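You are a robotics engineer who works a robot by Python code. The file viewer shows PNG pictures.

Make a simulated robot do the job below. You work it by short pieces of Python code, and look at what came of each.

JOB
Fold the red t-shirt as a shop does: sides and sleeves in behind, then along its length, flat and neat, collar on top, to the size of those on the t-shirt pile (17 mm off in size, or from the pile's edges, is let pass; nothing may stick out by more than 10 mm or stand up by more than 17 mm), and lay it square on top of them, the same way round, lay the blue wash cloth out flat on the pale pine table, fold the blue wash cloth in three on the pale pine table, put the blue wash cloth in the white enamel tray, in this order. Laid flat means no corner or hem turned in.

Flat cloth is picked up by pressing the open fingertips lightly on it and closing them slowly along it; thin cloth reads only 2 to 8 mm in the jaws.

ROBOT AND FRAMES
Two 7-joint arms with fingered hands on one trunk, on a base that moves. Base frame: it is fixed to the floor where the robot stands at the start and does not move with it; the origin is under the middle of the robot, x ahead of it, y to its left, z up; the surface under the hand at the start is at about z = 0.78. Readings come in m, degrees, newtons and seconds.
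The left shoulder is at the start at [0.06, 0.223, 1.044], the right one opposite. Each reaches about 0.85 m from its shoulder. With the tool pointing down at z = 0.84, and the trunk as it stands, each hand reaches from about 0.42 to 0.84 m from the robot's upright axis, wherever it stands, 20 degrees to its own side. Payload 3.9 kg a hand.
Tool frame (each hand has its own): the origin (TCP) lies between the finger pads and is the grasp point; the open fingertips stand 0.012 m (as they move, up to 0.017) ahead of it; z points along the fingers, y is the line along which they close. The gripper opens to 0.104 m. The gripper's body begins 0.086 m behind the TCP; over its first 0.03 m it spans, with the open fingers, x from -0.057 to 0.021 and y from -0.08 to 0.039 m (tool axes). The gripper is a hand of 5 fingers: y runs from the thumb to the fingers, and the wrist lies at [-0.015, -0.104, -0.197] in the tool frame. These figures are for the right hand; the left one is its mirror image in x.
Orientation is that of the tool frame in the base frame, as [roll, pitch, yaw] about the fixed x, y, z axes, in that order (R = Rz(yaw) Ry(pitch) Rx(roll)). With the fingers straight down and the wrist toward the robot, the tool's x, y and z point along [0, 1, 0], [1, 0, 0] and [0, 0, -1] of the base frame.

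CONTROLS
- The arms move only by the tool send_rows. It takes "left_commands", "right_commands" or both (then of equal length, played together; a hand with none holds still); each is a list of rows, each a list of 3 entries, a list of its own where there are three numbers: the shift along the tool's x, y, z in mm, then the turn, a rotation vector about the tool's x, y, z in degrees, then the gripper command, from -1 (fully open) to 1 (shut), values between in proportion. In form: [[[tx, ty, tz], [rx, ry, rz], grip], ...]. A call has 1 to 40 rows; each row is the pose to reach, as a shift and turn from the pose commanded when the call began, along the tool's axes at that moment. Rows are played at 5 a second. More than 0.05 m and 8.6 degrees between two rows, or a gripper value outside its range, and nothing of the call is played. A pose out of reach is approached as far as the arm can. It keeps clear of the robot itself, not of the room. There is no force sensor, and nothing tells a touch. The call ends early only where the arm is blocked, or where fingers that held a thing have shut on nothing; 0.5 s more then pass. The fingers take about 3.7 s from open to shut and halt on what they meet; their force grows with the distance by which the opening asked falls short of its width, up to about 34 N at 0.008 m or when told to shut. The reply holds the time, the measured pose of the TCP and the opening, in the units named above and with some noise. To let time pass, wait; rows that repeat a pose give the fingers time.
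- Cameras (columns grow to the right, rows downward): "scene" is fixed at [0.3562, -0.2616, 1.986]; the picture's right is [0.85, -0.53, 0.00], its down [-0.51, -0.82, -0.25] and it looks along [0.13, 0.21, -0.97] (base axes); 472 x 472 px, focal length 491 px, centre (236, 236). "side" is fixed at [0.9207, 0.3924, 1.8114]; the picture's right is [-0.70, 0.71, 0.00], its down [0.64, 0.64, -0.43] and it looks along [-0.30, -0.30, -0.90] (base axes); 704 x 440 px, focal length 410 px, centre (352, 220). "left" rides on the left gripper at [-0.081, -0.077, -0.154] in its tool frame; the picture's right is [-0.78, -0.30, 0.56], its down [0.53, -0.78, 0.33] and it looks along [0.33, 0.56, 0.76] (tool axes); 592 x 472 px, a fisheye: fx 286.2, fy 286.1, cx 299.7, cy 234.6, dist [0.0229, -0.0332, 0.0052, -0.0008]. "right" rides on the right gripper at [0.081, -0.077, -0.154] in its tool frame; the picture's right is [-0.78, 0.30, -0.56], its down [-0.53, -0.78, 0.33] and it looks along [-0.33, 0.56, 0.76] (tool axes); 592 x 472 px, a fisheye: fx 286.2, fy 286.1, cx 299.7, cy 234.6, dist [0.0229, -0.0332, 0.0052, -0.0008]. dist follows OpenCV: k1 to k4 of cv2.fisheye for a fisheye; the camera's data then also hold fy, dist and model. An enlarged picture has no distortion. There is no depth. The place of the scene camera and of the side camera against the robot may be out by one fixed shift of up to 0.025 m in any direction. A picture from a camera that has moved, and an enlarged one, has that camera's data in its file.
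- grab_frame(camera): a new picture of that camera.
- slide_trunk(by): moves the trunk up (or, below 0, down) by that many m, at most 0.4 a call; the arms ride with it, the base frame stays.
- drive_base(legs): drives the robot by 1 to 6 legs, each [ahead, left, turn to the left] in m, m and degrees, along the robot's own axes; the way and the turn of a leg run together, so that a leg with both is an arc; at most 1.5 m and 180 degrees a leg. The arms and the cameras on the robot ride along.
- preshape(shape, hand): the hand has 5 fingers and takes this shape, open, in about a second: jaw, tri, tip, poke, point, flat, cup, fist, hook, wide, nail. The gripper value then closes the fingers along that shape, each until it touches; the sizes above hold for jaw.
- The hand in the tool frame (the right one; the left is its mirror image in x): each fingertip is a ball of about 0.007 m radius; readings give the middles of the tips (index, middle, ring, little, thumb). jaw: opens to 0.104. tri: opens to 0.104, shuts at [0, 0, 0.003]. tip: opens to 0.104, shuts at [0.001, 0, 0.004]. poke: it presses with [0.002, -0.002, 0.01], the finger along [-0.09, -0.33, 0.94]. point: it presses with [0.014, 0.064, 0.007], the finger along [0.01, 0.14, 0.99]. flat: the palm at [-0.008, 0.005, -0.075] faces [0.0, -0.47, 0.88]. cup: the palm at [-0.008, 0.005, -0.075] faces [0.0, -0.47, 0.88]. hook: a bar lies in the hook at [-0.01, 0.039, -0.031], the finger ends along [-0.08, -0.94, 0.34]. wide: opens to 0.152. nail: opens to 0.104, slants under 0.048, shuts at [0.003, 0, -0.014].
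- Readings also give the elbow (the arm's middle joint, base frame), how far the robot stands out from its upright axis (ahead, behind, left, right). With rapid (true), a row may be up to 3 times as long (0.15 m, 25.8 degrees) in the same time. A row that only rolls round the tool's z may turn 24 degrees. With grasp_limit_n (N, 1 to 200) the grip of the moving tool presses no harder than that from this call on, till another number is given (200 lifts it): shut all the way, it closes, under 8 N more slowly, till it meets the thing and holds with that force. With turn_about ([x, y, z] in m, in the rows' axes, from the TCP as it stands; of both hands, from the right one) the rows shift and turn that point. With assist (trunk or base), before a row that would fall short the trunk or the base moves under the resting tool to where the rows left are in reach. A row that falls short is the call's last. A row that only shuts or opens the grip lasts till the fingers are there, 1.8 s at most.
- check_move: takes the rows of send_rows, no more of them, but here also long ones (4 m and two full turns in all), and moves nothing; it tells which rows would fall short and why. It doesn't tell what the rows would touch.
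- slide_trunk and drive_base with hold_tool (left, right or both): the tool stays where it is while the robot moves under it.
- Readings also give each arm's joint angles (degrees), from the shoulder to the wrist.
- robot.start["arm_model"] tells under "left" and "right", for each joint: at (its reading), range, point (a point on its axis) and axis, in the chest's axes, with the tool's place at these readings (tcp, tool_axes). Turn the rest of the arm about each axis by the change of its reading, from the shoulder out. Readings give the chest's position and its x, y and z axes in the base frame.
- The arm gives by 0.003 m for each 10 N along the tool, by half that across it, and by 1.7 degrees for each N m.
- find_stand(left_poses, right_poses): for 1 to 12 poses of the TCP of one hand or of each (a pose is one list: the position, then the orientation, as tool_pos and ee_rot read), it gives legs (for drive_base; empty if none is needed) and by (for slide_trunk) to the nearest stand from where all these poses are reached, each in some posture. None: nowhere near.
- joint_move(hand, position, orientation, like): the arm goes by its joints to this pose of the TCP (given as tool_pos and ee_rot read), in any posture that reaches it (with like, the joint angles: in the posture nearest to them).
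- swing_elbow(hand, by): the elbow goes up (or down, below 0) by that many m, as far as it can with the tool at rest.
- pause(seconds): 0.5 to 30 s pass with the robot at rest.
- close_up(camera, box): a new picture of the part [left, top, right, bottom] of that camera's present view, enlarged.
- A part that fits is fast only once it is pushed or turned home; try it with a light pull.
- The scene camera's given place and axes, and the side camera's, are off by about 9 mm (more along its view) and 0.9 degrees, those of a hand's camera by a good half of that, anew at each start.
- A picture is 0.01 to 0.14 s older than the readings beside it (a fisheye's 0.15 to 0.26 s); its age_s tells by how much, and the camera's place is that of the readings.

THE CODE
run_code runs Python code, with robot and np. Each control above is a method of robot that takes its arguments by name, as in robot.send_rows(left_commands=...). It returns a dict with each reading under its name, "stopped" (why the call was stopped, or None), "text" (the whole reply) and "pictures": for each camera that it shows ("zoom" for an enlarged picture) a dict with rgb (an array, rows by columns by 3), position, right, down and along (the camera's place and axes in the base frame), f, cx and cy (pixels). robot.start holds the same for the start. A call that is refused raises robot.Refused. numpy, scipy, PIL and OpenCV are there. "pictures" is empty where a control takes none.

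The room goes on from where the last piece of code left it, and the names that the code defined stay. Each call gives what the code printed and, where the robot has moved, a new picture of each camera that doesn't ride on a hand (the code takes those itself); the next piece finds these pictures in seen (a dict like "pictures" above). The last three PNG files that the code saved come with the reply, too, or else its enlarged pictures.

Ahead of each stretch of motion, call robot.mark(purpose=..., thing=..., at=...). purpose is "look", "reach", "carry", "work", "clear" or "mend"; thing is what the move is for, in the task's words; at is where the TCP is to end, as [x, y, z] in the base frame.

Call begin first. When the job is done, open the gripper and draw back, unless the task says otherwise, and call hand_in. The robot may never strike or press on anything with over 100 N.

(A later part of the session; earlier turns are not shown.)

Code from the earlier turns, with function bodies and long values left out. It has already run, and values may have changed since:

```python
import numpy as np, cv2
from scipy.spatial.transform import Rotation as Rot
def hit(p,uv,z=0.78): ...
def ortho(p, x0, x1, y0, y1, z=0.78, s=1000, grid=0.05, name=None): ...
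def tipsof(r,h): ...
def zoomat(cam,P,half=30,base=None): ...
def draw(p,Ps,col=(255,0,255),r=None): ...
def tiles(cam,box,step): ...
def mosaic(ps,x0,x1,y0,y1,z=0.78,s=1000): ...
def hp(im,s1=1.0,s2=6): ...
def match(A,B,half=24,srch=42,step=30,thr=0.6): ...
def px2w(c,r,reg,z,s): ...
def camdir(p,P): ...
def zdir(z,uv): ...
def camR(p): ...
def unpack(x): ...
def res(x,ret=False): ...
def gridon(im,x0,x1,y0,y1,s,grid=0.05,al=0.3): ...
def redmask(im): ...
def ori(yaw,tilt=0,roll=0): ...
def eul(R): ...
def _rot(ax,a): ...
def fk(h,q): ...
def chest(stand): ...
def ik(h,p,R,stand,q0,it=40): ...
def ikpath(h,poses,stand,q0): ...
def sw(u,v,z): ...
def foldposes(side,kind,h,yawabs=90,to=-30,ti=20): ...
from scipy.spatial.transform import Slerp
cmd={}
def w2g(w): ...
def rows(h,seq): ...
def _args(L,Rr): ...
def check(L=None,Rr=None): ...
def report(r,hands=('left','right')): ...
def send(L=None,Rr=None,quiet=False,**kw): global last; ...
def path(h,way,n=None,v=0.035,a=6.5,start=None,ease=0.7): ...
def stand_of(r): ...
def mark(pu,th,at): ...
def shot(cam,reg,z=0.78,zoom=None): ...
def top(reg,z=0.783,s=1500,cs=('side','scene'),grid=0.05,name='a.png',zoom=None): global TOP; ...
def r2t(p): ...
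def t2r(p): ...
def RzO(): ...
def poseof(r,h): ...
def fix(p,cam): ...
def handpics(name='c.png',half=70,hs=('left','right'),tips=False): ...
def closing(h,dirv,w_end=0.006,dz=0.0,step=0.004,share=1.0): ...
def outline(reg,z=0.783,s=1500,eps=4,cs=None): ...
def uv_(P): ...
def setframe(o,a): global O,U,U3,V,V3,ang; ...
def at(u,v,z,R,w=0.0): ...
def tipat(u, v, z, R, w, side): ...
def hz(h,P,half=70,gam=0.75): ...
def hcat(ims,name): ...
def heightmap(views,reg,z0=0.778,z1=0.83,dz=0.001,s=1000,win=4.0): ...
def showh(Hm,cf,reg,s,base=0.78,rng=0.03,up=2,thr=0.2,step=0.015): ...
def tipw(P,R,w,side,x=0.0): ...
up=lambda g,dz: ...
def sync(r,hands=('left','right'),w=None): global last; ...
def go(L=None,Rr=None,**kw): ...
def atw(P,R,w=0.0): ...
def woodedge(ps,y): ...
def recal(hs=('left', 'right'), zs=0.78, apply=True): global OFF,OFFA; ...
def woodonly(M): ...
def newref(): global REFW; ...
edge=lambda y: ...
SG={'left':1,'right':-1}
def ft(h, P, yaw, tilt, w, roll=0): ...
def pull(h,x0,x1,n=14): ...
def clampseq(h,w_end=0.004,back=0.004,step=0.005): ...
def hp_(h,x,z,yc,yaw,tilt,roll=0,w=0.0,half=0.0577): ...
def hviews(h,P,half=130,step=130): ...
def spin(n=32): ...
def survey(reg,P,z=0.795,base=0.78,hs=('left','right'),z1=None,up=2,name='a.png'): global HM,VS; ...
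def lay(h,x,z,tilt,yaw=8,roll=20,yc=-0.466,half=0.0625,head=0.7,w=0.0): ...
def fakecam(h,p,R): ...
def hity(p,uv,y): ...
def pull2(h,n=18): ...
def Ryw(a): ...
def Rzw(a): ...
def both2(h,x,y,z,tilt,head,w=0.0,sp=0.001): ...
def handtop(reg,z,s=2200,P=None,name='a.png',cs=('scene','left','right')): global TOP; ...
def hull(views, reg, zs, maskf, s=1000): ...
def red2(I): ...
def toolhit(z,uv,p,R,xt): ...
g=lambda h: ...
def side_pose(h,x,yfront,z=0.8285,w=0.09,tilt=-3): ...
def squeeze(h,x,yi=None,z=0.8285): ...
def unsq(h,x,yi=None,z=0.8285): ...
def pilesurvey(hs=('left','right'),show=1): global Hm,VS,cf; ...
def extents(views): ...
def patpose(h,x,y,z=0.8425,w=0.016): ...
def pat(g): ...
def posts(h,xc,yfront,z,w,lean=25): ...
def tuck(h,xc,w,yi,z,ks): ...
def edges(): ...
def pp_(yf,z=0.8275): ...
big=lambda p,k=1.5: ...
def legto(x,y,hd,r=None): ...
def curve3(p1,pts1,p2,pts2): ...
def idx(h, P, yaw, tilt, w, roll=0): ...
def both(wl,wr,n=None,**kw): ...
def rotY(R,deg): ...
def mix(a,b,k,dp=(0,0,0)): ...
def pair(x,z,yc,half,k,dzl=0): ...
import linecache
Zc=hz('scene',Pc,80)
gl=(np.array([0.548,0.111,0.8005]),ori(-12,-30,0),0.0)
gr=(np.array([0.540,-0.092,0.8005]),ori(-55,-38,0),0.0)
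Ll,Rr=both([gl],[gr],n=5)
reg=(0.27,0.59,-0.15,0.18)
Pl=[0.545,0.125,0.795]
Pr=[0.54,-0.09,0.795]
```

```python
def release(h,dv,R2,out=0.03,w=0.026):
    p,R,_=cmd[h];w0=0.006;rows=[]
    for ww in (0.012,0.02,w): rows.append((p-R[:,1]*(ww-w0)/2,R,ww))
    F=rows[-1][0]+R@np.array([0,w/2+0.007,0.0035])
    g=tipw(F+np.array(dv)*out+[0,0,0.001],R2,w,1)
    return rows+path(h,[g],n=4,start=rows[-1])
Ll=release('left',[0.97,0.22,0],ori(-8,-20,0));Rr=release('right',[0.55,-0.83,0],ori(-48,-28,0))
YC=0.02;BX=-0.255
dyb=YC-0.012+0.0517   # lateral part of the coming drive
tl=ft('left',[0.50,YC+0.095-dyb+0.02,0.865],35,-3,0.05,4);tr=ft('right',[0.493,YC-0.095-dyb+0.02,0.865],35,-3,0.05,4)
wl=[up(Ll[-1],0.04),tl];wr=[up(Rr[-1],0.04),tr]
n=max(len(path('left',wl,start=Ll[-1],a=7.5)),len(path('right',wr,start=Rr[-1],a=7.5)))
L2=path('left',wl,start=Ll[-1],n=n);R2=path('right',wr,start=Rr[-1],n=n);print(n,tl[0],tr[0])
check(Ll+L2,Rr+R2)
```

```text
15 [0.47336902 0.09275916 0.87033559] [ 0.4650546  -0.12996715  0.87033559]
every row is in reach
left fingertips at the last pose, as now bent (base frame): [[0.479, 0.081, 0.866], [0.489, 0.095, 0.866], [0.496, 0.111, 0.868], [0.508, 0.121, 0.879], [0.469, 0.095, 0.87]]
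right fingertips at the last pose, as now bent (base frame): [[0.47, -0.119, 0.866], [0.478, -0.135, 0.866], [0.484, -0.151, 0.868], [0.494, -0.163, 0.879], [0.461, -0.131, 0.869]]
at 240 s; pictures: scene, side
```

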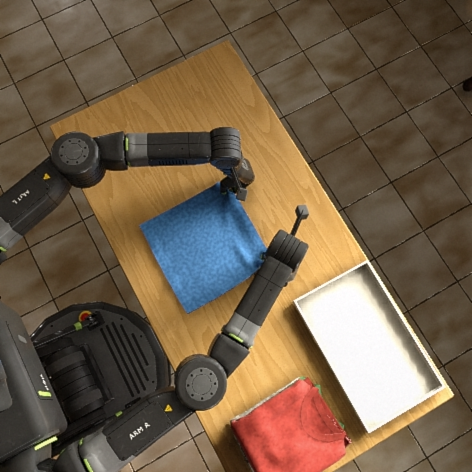

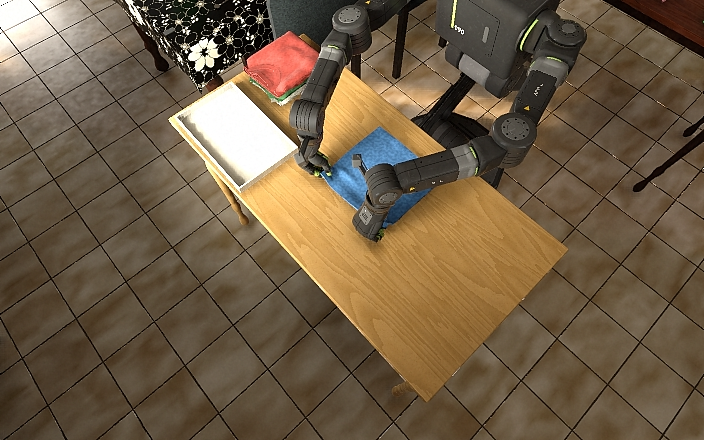

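```python
mark('clear','blue wash cloth',R2[3][0])
r=go(Ll+L2[:4],Rr+R2[:4])
reg=(0.27,0.61,-0.15,0.19)
survey(reg,[0.50,0.02,0.79],z=0.785,z1=0.83)
Pl=[0.555,0.13,0.785];Pr=[0.55,-0.095,0.785]
hcat([big(hz('left',Pl,70)),big(hz('right',Pr,70))],'b.png')
```

```text
t 243.4 stopped None
  left [0.5671 0.1185 0.8452] err mm [ 1.   0.  -1.2] deg [-0.3  0.1 -0.1] w 0.0269 q [102.3, 27.6, -90.2, 58.2, 84.5, -75.2, 24.5] elb [0.269, 0.291, 1.058]
  right [ 0.5465 -0.1114  0.853 ] err mm [-0.4 -1.2 -0.8] deg [-0.  -0.2 -0.2] w 0.0289 q [101.5, 5.3, -86.0, 47.1, 77.2, -87.9, 75.1] elb [0.271, -0.3, 1.057]
at 243 s; pictures: scene, side, b.png
```

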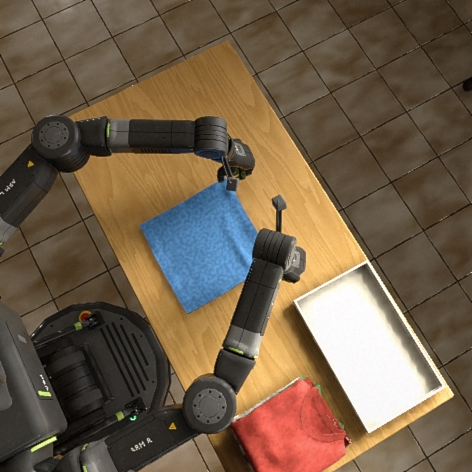

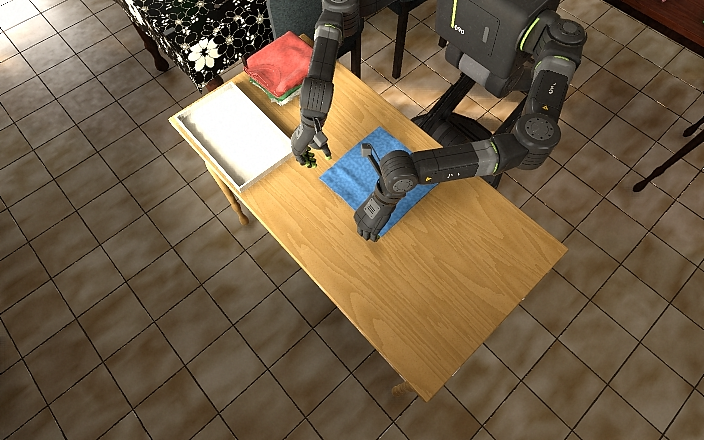

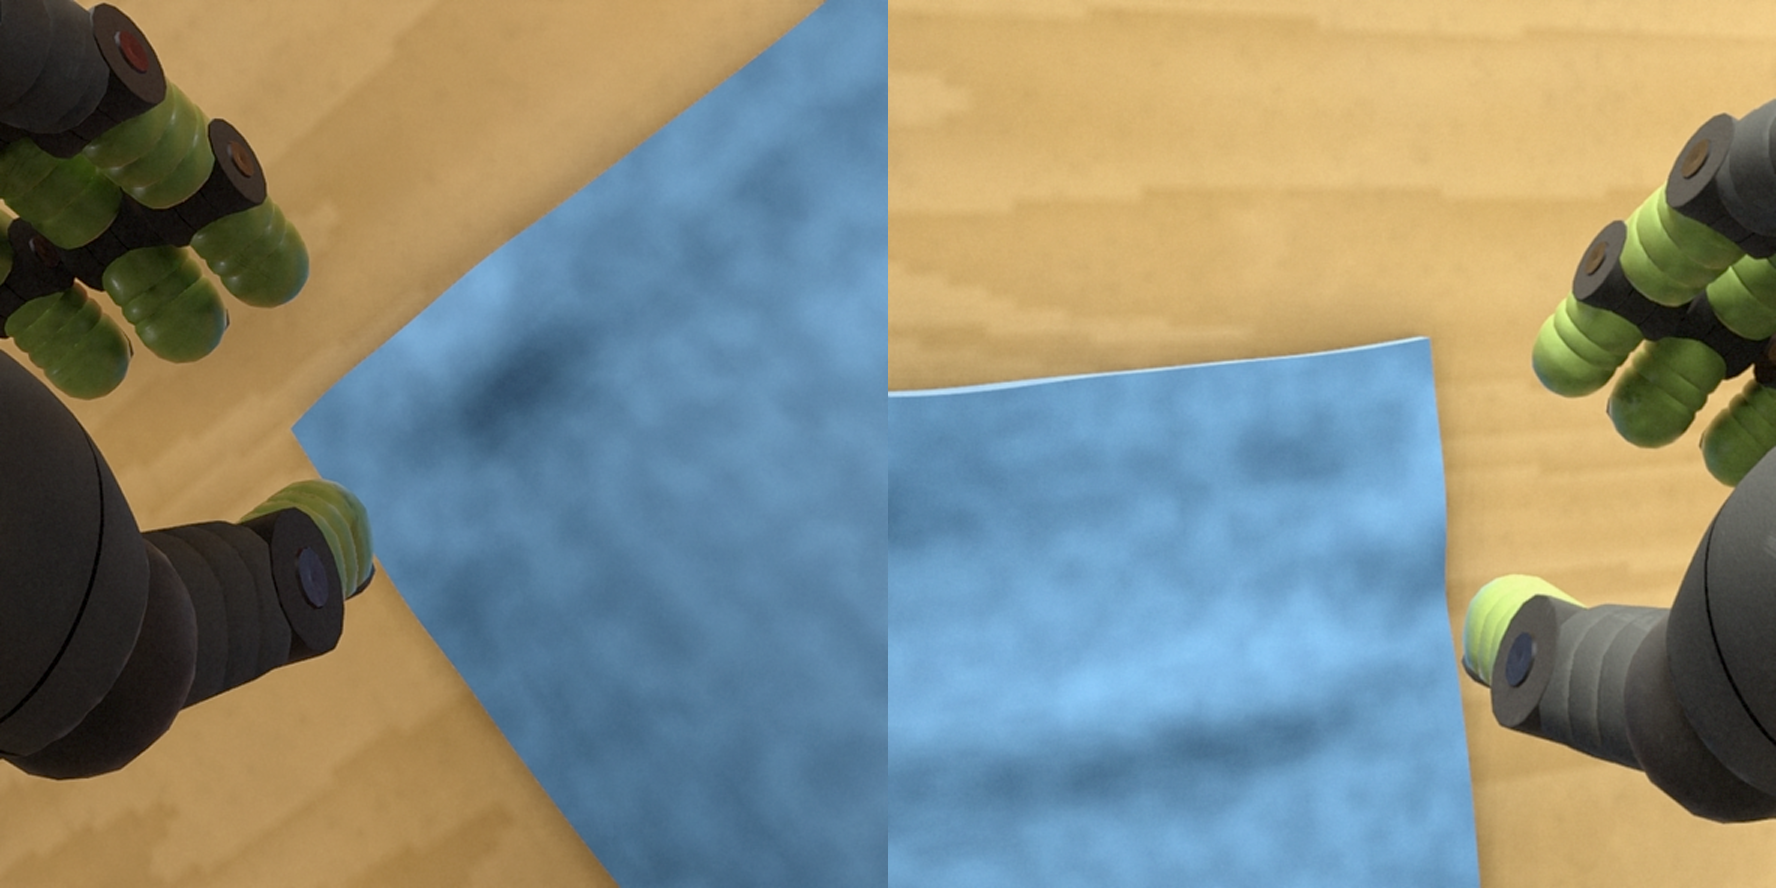

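View a.png

```text
The path a.png is not an absolute path, it should start with `/`. Maybe you meant /a.png?
```

```python
survey(reg,[0.47,0.02,0.79],z=0.785,z1=0.82,name='c.png')
```

```text
at 243 s; pictures: none, as the robot has not moved
```

```python
reg=(0.28,0.59,-0.14,0.18)
survey(reg,[0.47,0.02,0.79],z=0.785,z1=0.82,name='c.png')
```

```text
at 243 s; pictures: c.png
```

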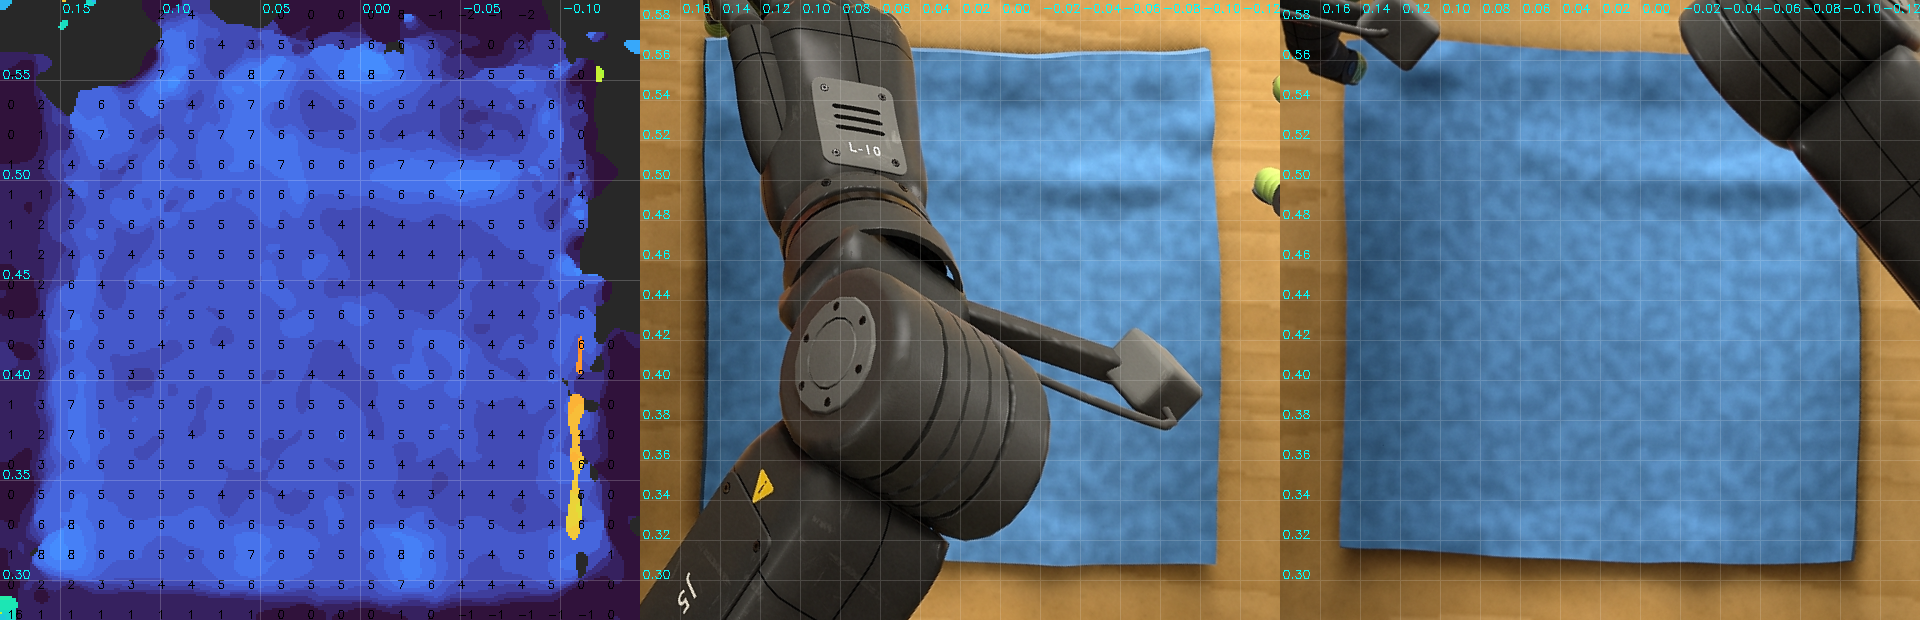

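```python
YH={'left':0.116,'right':-0.074};hemx=lambda y:0.3095+0.027*(y+0.106)-0.001
tb=np.array([-0.255,0.04]);d=tb-np.array(r['robot x, y, heading'][:2])
tg={h:ft(h,[hemx(YH[h])+0.033-d[0],YH[h]-d[1],0.86],35,-6,0.05,3) for h in YH}
Ll,Rr=both([tg['left']],[tg['right']],a=7.5);print(len(Ll))
mark('clear','blue wash cloth',tg['right'][0])
r=go(Ll,Rr)
mark('reach','blue wash cloth',tg['right'][0]+[d[0],d[1],0])
r=robot.drive_base(legs=legto(tb[0],tb[1],-2.3,r));print(r['stopped'],r['robot x, y, heading'])
last=r;recal();sync(r);report(r)
survey(reg,[0.42,0.02,0.79],z=0.785,z1=0.82,name='c.png')
```

```text
11
t 247.0 stopped None
  left [0.4655 0.0408 0.8667] err mm [ 0.5 -0.7 -0.3] deg [-0.2 -0.  -0.1] w 0.0499 q [102.4, 40.9, -88.2, 96.0, 82.9, -63.1, 23.6] elb [0.233, 0.358, 1.057]
  right [ 0.459  -0.1819  0.8666] err mm [ 0.5 -1.1 -0.4] deg [-0.1 -0.1  0.1] w 0.0488 q [98.0, 38.4, -82.0, 94.4, 80.0, -66.9, 22.8] elb [0.204, -0.475, 1.039]
None [-0.2526, 0.0428, -2.1]
left 158 [-0.0011 -0.001   0.    ]
right 130 [-0.0014 -0.0028  0.    ]
off [-0.0017 -0.0008 -0.2526] med res 0.85
t 249.1 stopped None
  left [0.3217 0.1351 0.8663] err mm [0. 0. 0.] deg [0. 0. 0.] w 0.0499 q [102.4, 40.9, -88.2, 95.9, 83.0, -63.1, 23.5] elb [0.087, 0.45, 1.057]
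  right [ 0.3169 -0.0878  0.8662] err mm [0. 0. 0.] deg [0. 0. 0.] w 0.0488 q [98.0, 38.3, -82.0, 94.3, 80.0, -66.9, 22.8] elb [0.059, -0.383, 1.039]
at 249 s; pictures: scene, side, c.png
```

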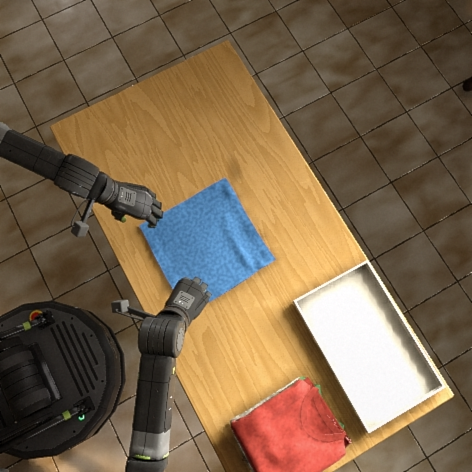

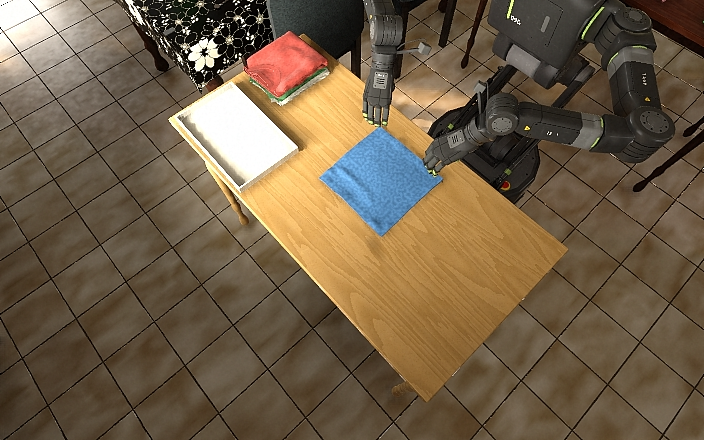

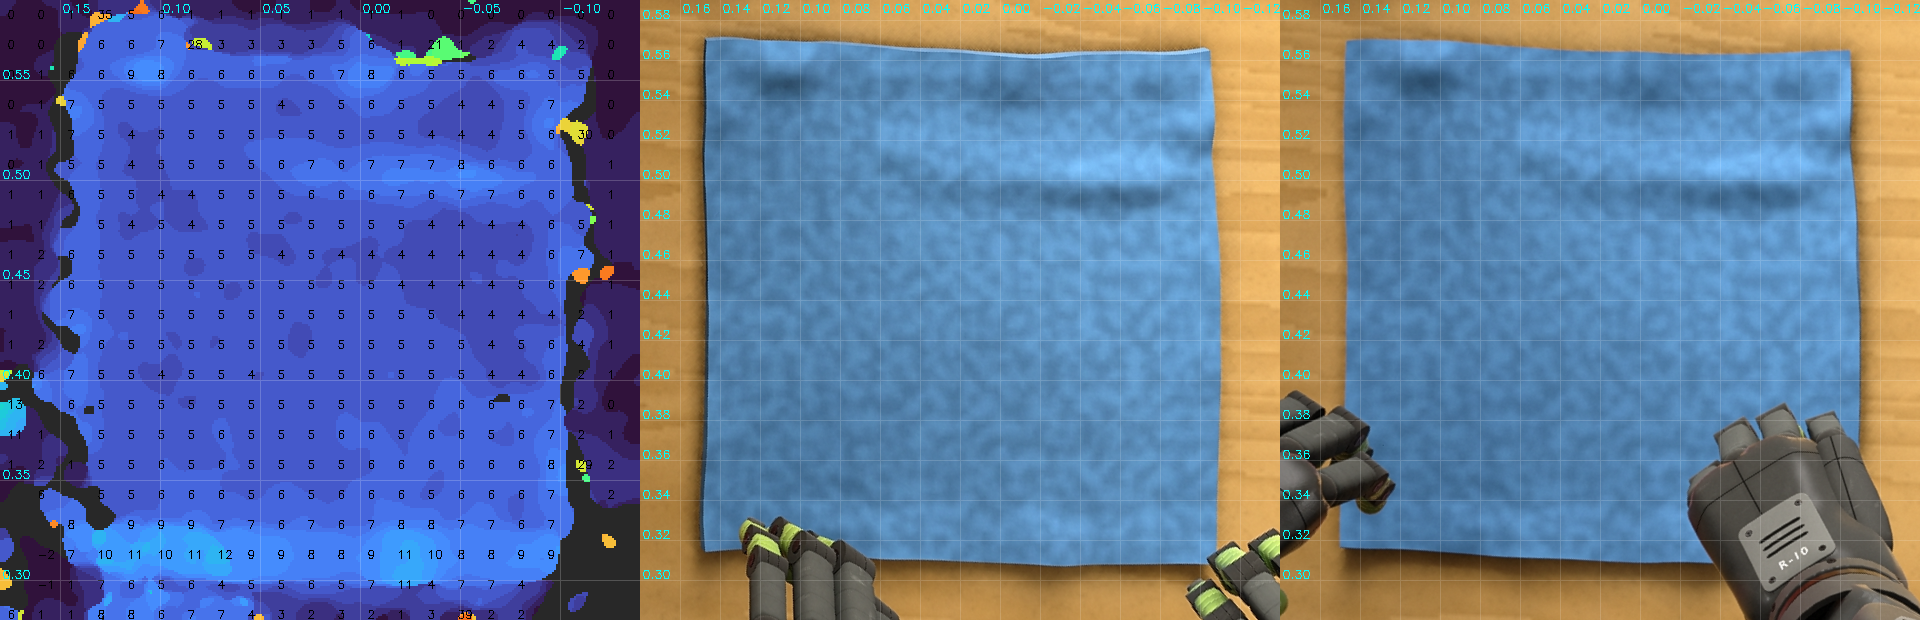

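```python
recal();sync(r)
cmd['left']=cmd['left'][:2]+(0.05,);cmd['right']=cmd['right'][:2]+(0.05,)
def pull3(h,x0,y0,z,y1=None,w=0.05,x1=None,n1=None):
    y1=y0 if y1 is None else y1
    x1=edge(y1)+0.002 if x1 is None else x1;D=x0-x1;xa=x1+0.040
    n1=n1 or max(2,int(np.ceil((x0-xa)/0.018)));out=[]
    for t in np.arange(1,n1+1)/n1:
        x=x0+(xa-x0)*(0.5*t+0.5*t*t)
        out.append(ft(h,[x,y0+(y1-y0)*(x0-x)/D,z],35,-6,w,3))
    n2=9
    for t in np.arange(1,n2+1)/n2:
        x=xa+(x1-xa)*(1-(1-t)**1.8);k=t
        out.append(ft(h,[x,y0+(y1-y0)*(x0-x)/D,z],35-14*k,-6+60*k,w,3*(1-k)))
    return out
ZP=0.7895;rows={}
for h in YH:
    x0=hemx(YH[h])+0.033
    g0=ft(h,[x0,YH[h],ZP],35,-6,0.05,3)
    rows[h]=path(h,[up(g0,0.012),g0],n=6)+pull3(h,x0,YH[h],ZP,n1=5)
check(rows['left'],rows['right'])
```

```text
left 148 [-0.0002  0.0016  0.    ]
right 141 [ 0.0001 -0.0001  0.    ]
off [-0.0018 -0.0008 -0.2609] med res 0.84
Traceback (most recent call last):
  File "code110", line 20, in <module>
    check(rows['left'],rows['right'])
    ~~~~~^^^^^^^^^^^^^^^^^^^^^^^^^^^^
  File "code12", line 21, in check
    t=robot.check_move(**_args(L,Rr))['text'];print(t);return t
                         ~~~~~^^^^^^
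  File "code12", line 17, in _args
    if L is not None:d['left_commands']=rows('left',L)
                                        ~~~~^^^^^^^^^^
TypeError: 'dict' object is not callable
at 249 s; pictures: 1375_zoom.png, 1376_zoom.png, 1377_zoom.png
```

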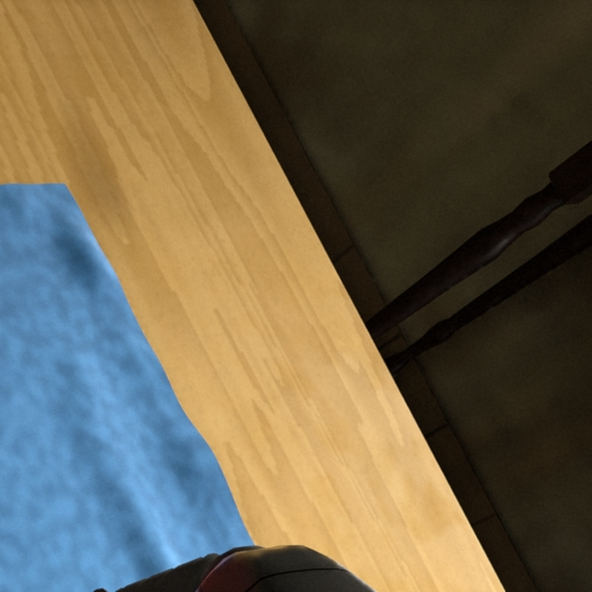

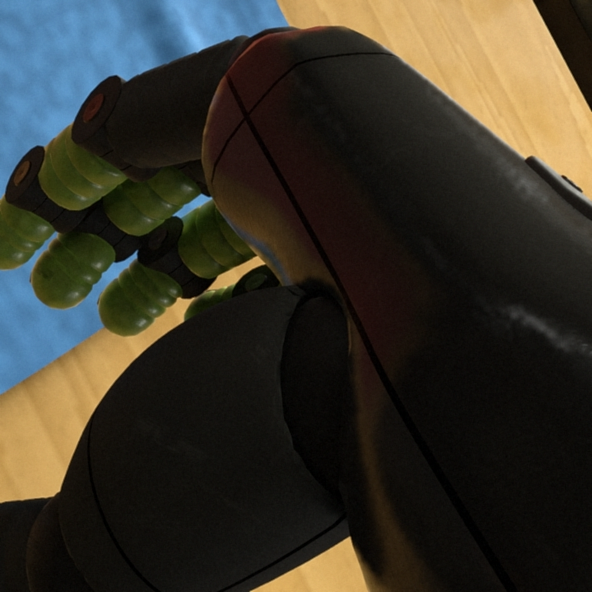

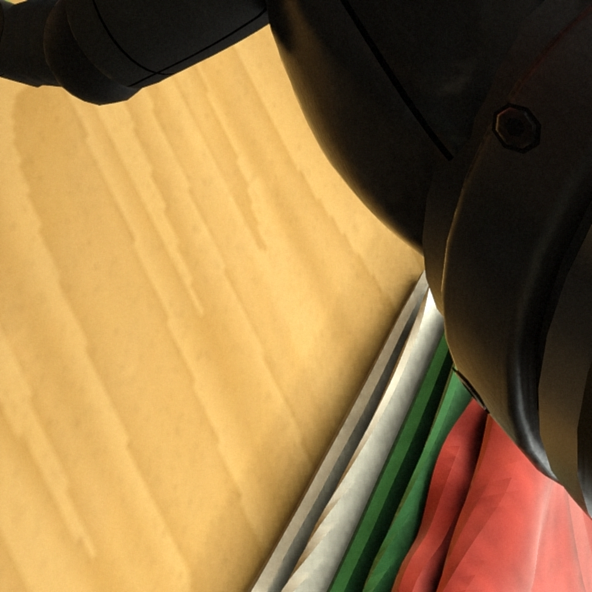

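```python
RW=rows
src12=''.join(linecache.getlines('code12'));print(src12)
import ast
defs={}
for i_ in range(1,112):
    s_=''.join(linecache.getlines('code%d'%i_))
    if not s_: continue
    try: t_=ast.parse(s_)
    except: continue
    for nd in t_.body:
        if isinstance(nd,ast.FunctionDef): defs[nd.name]=(i_,ast.get_source_segment(s_,nd))
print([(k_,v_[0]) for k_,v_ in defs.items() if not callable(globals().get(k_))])
```

```text
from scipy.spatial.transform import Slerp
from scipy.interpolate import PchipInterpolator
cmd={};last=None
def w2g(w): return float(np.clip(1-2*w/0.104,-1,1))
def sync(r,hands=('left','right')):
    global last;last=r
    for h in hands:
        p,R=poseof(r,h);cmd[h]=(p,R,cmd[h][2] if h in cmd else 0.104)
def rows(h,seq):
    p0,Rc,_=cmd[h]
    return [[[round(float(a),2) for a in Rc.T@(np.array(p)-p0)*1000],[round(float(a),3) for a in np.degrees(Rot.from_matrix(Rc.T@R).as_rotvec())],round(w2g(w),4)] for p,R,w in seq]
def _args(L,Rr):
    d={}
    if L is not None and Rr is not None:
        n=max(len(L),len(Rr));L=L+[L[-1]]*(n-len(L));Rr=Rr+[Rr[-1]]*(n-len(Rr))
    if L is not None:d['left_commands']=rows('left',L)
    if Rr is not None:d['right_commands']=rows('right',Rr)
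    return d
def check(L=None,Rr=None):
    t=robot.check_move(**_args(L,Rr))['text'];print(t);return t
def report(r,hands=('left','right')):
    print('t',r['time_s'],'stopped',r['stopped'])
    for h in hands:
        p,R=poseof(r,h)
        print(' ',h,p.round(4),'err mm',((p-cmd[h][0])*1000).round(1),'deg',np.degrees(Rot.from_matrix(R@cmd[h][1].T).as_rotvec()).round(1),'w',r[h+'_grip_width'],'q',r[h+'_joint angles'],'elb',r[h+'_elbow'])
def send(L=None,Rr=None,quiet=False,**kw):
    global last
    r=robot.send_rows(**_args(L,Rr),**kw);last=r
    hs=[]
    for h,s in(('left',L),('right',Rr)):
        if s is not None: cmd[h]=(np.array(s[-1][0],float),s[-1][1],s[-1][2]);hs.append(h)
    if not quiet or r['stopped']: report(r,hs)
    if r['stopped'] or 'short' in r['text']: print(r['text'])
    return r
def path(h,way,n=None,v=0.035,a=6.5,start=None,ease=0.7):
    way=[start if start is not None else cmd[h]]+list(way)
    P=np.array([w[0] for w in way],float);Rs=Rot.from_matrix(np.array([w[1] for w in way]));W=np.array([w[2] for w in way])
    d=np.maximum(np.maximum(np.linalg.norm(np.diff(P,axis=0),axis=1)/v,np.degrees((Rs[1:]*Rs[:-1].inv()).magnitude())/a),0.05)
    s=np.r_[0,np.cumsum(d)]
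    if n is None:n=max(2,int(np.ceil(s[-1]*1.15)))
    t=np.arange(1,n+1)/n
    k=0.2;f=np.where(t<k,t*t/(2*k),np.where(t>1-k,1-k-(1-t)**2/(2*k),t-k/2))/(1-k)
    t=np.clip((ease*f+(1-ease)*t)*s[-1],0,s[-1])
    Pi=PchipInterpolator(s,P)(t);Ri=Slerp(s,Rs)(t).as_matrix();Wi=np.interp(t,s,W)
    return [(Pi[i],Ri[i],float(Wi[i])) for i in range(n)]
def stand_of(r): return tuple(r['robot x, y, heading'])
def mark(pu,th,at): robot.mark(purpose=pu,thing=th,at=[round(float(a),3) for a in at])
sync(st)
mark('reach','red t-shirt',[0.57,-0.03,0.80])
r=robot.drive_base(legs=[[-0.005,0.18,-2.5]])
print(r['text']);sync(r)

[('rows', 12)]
at 249 s; pictures: none, as the robot has not moved
```

```python
exec(defs['rows'][1])
check(RW['left'],RW['right'])
for h in YH:
    o_=ikpath(h,[(p,R) for p,R,w in RW[h]],r['robot x, y, heading'],r[h+'_joint angles']);print(h,np.round(o_[-1][3]),o_[-1][2].round(2),min(a[1] for a in o_))
```

```text
every row is in reach
left fingertips at the last pose, as now bent (base frame): [[0.227, 0.108, 0.79], [0.233, 0.124, 0.79], [0.237, 0.141, 0.792], [0.236, 0.157, 0.801], [0.193, 0.129, 0.738]]
right fingertips at the last pose, as now bent (base frame): [[0.219, -0.065, 0.789], [0.224, -0.082, 0.789], [0.228, -0.098, 0.792], [0.224, -0.115, 0.801], [0.184, -0.083, 0.737]]
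left [ 43.  53. -84. 127. -60. -57. 104.] [-0.05  0.51  0.87] 9.602100247390439
right [ 37.  54. -76. 127. -60. -53. 102.] [-0.11 -0.44  0.86] 9.324914492915497
at 249 s; pictures: scene, side
```

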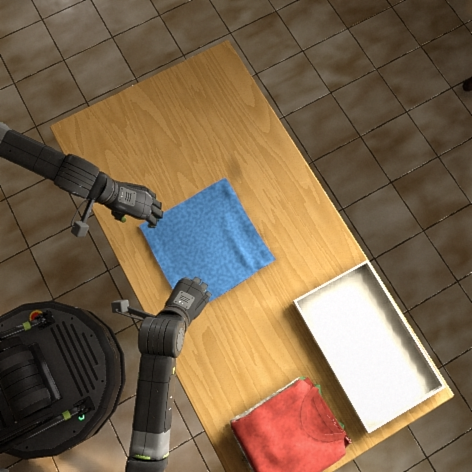

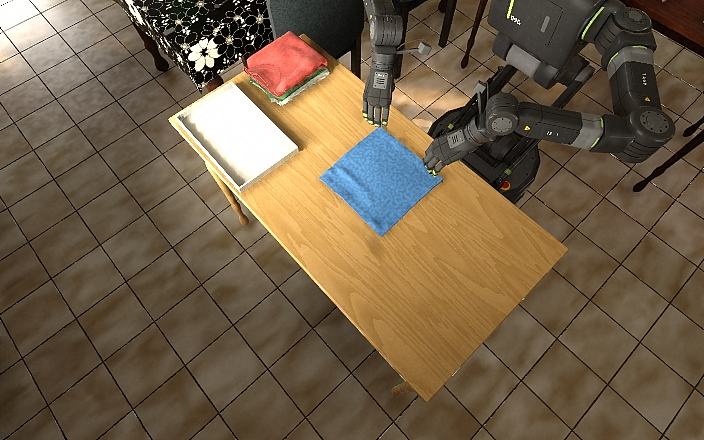

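```python
mark('work','blue wash cloth',RW['right'][-1][0])
r=go(RW['left'],RW['right'])
for h in YH: print(np.round(tipsof(r,h),4))
top((0.16,0.50,-0.15,0.19),0.785,2200,grid=0.02,zoom=100);handpics(half=80)
```

```text
t 254.4 stopped None
  left [0.2103 0.1223 0.7667] err mm [-0.4  0.   1. ] deg [ 0.2 -0.1  0.3] w 0.0499 q [42.7, 53.9, -83.6, 127.4, -59.8, -56.8, 103.6] elb [-0.056, 0.51, 0.871]
  right [ 0.2022 -0.0787  0.7661] err mm [-0.6 -0.2  0.4] deg [-0.2 -0.2  0.1] w 0.0503 q [36.0, 53.3, -75.8, 127.3, -60.3, -52.9, 101.1] elb [-0.116, -0.438, 0.858]
[[0.2278 0.1081 0.7905]
 [0.2356 0.1238 0.79  ]
 [0.2385 0.1408 0.7927]
 [0.2371 0.1581 0.8028]
 [0.1947 0.1291 0.7387]]
[[ 0.2218 -0.0654  0.7904]
 [ 0.2257 -0.0823  0.7904]
 [ 0.2301 -0.0984  0.7919]
 [ 0.226  -0.1158  0.8013]
 [ 0.1863 -0.0843  0.7377]]
at 254 s; pictures: scene, side, a.png, c.png
```

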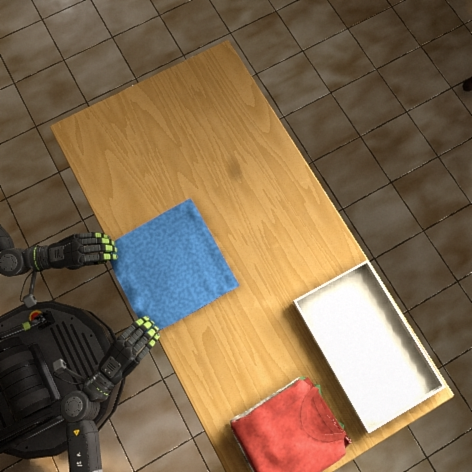

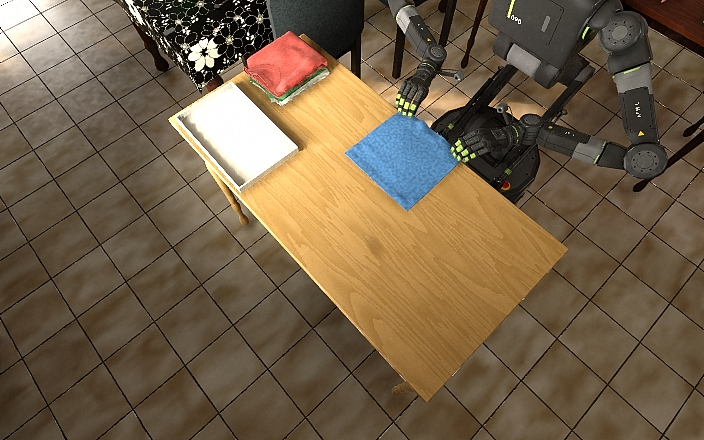

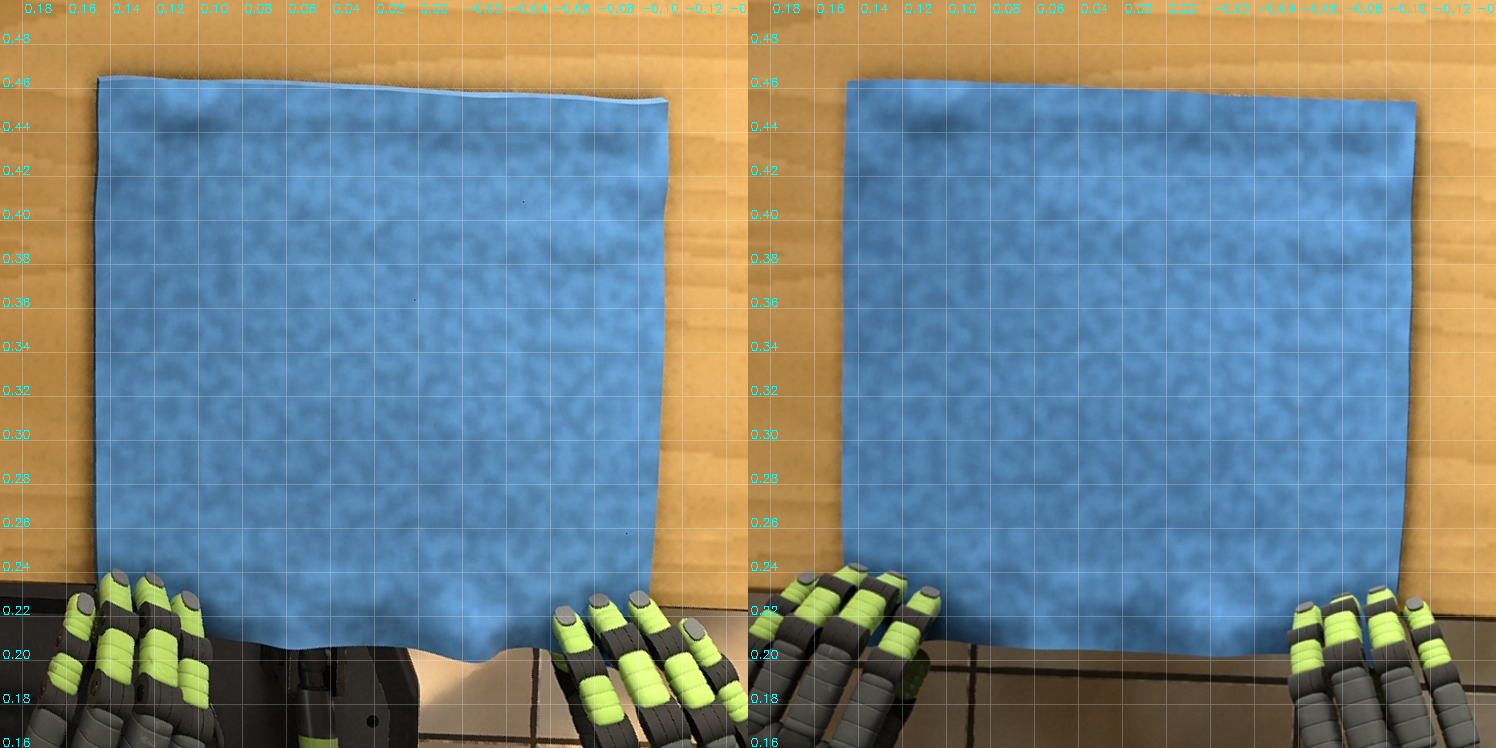

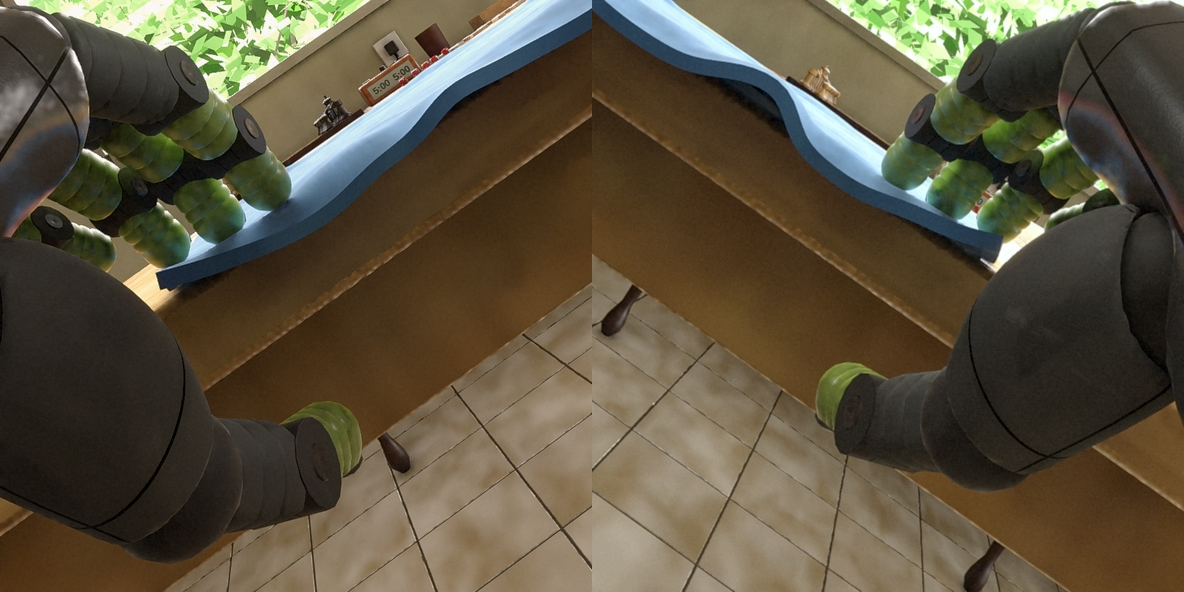

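```python
Ll=clampseq('left',step=0.007);Rr=clampseq('right',step=0.007);print(len(Ll))
mark('reach','blue wash cloth',Rr[-1][0])
r=go(Ll,Rr,grasp_limit_n=12)
for h in YH: print(np.round(tipsof(r,h),4),r[h+'_fingertips'])
top((0.16,0.50,-0.15,0.19),0.785,2200,grid=0.02,zoom=100);handpics(half=60)
```

```text
8
t 256.6 stopped None
  left [0.2193 0.1167 0.7874] err mm [ 0.2 -0.3  3.1] deg [ 0.1 -0.4  0.2] w 0.0 q [45.0, 53.5, -82.0, 129.1, -55.0, -56.5, 100.0] elb [-0.048, 0.508, 0.874]
  right [ 0.2116 -0.0736  0.787 ] err mm [-0.1  0.7  2.7] deg [-0.2 -0.4 -0. ] w 0.0 q [38.3, 52.7, -74.5, 129.1, -55.2, -52.8, 97.1] elb [-0.106, -0.436, 0.86]
[[0.2242 0.1067 0.7895]
 [0.2322 0.1231 0.7887]
 [0.2326 0.1414 0.7894]
 [0.2301 0.1585 0.7978]
 [0.2172 0.1178 0.7774]] [[-0.0072, 0.0066, 0.0056], [0.011, 0.0065, 0.0068], [0.028, 0.003, 0.001], [0.0428, 0.0045, -0.0113], [0.0002, -0.0095, 0.0039]]
[[ 0.2159 -0.0643  0.7888]
 [ 0.2244 -0.0828  0.7899]
 [ 0.2229 -0.0998  0.7888]
 [ 0.2179 -0.1165  0.796 ]
 [ 0.2091 -0.0747  0.7772]] [[0.0074, 0.0057, 0.0047], [-0.0128, 0.0077, 0.0058], [-0.0285, 0.0027, 0.001], [-0.0427, 0.0026, -0.0114], [-0.0002, -0.0095, 0.0035]]
at 257 s; pictures: scene, side, a.png, c.png
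```

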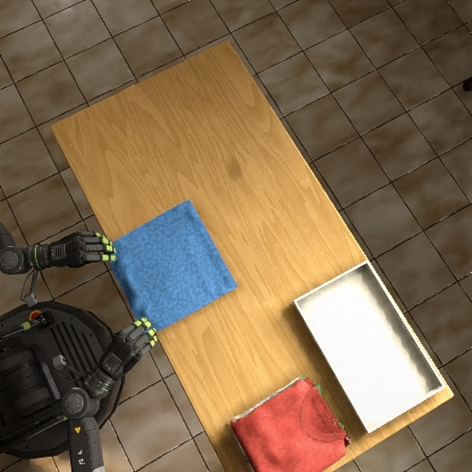

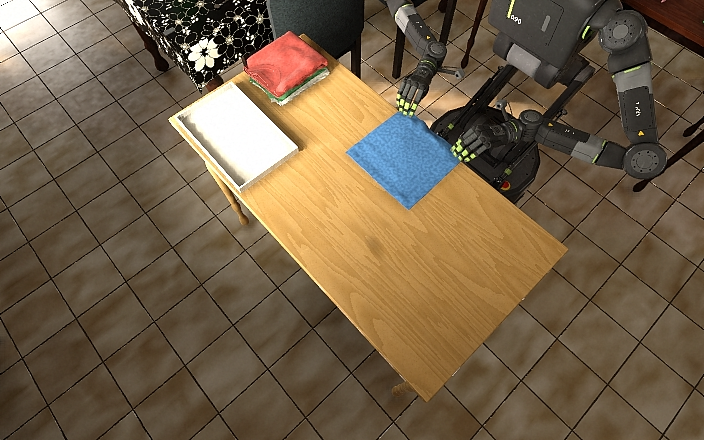

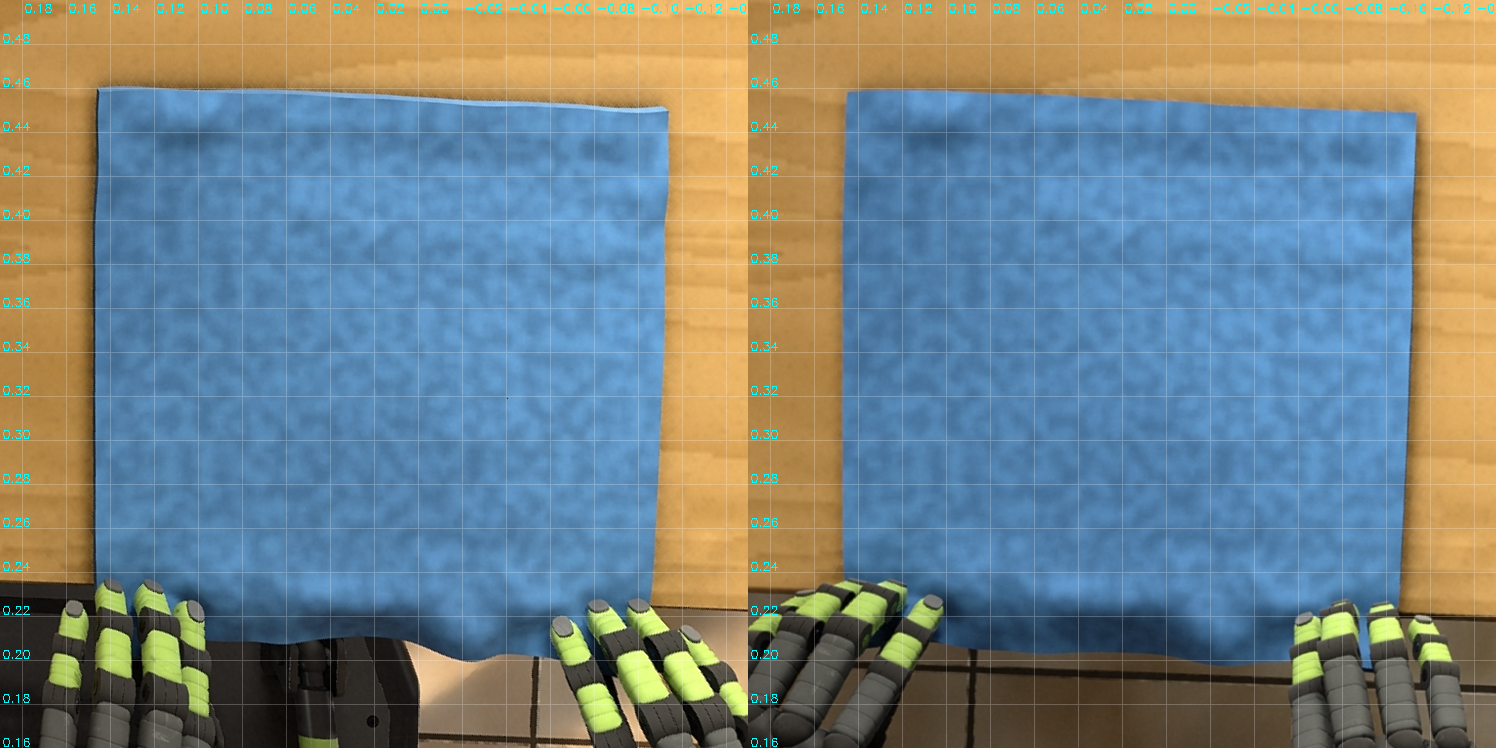

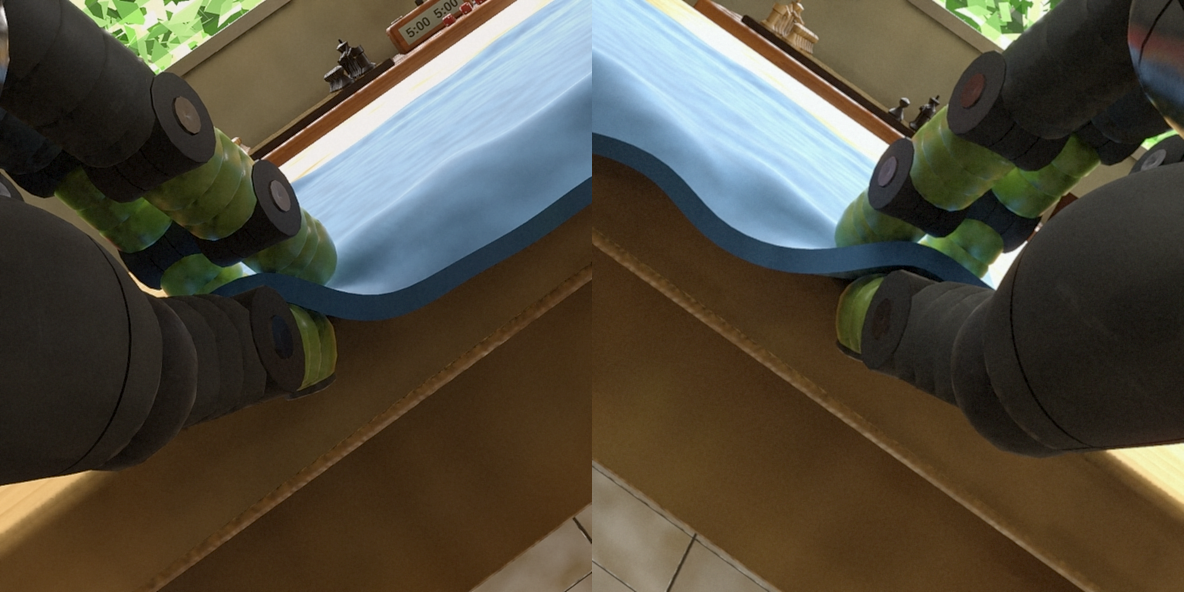

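```python
def foldarc(h,xe,ye,z1,H,n=17,psi=10,tau=-38,rho=9):
    p0,Ra_,_=cmd[h];p0=p0+[0,0,0.003]
    Rb_=ori(-2.3-SG[h]*psi,tau,-SG[h]*rho);Rm=ori(-2.3-SG[h]*17,8,-SG[h]*9)
    sl=Slerp([0,0.5,1],Rot.from_matrix([Ra_,Rm,Rb_]));out=[]
    q0=p0+Ra_[:,2]*0.004;q1=np.array([xe,ye,z1])
    for t in np.arange(1,n+1)/n:
        s=0.65*t+0.35*t*t*(3-2*t);a=np.pi*s;k=(1-np.cos(a))/2
        q=q0+(q1-q0)*k+[0,0,H*np.sin(a)];R=sl([s]).as_matrix()[0]
        out.append((q-R[:,2]*0.004,R,0.0))
    return out
Ll=foldarc('left',0.345,0.1125,0.805,0.042);Rr=foldarc('right',0.336,-0.0795,0.805,0.042)
mark('work','blue wash cloth',Rr[-1][0])
r=go(Ll,Rr)
for h in YH: print(np.round(tipsof(r,h),4))
regF=(0.22,0.50,-0.14,0.18)
survey(regF,[0.35,0.02,0.79],z=0.79,z1=0.83)
hcat([big(hz('left',[0.34,0.02,0.79],150)),big(hz('right',[0.34,0.02,0.79],150))],'b.png')
```

```text
t 262.0 stopped None
  left [0.3473 0.1124 0.8086] err mm [-0.2 -0.2  0.5] deg [ 0.1 -0.1 -0. ] w 0.0 q [94.0, 16.6, -80.3, 53.7, 87.1, -90.2, 32.0] elb [0.139, 0.323, 1.015]
  right [ 0.338  -0.0789  0.8082] err mm [-0.5  0.9  0.1] deg [ 0.  -0.2 -0.2] w 0.0 q [91.9, 16.7, -75.8, 54.8, 83.2, -92.1, 32.7] elb [0.112, -0.273, 1.005]
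[[0.3473 0.107  0.8022]
 [0.3483 0.1232 0.8007]
 [0.3508 0.1398 0.8052]
 [0.3608 0.154  0.8112]
 [0.3396 0.115  0.8099]]
[[ 0.338  -0.0708  0.8032]
 [ 0.3402 -0.0889  0.8005]
 [ 0.3367 -0.1055  0.8065]
 [ 0.3474 -0.1229  0.8107]
 [ 0.33   -0.0813  0.8101]]
at 262 s; pictures: scene, side, a.png, b.png
```

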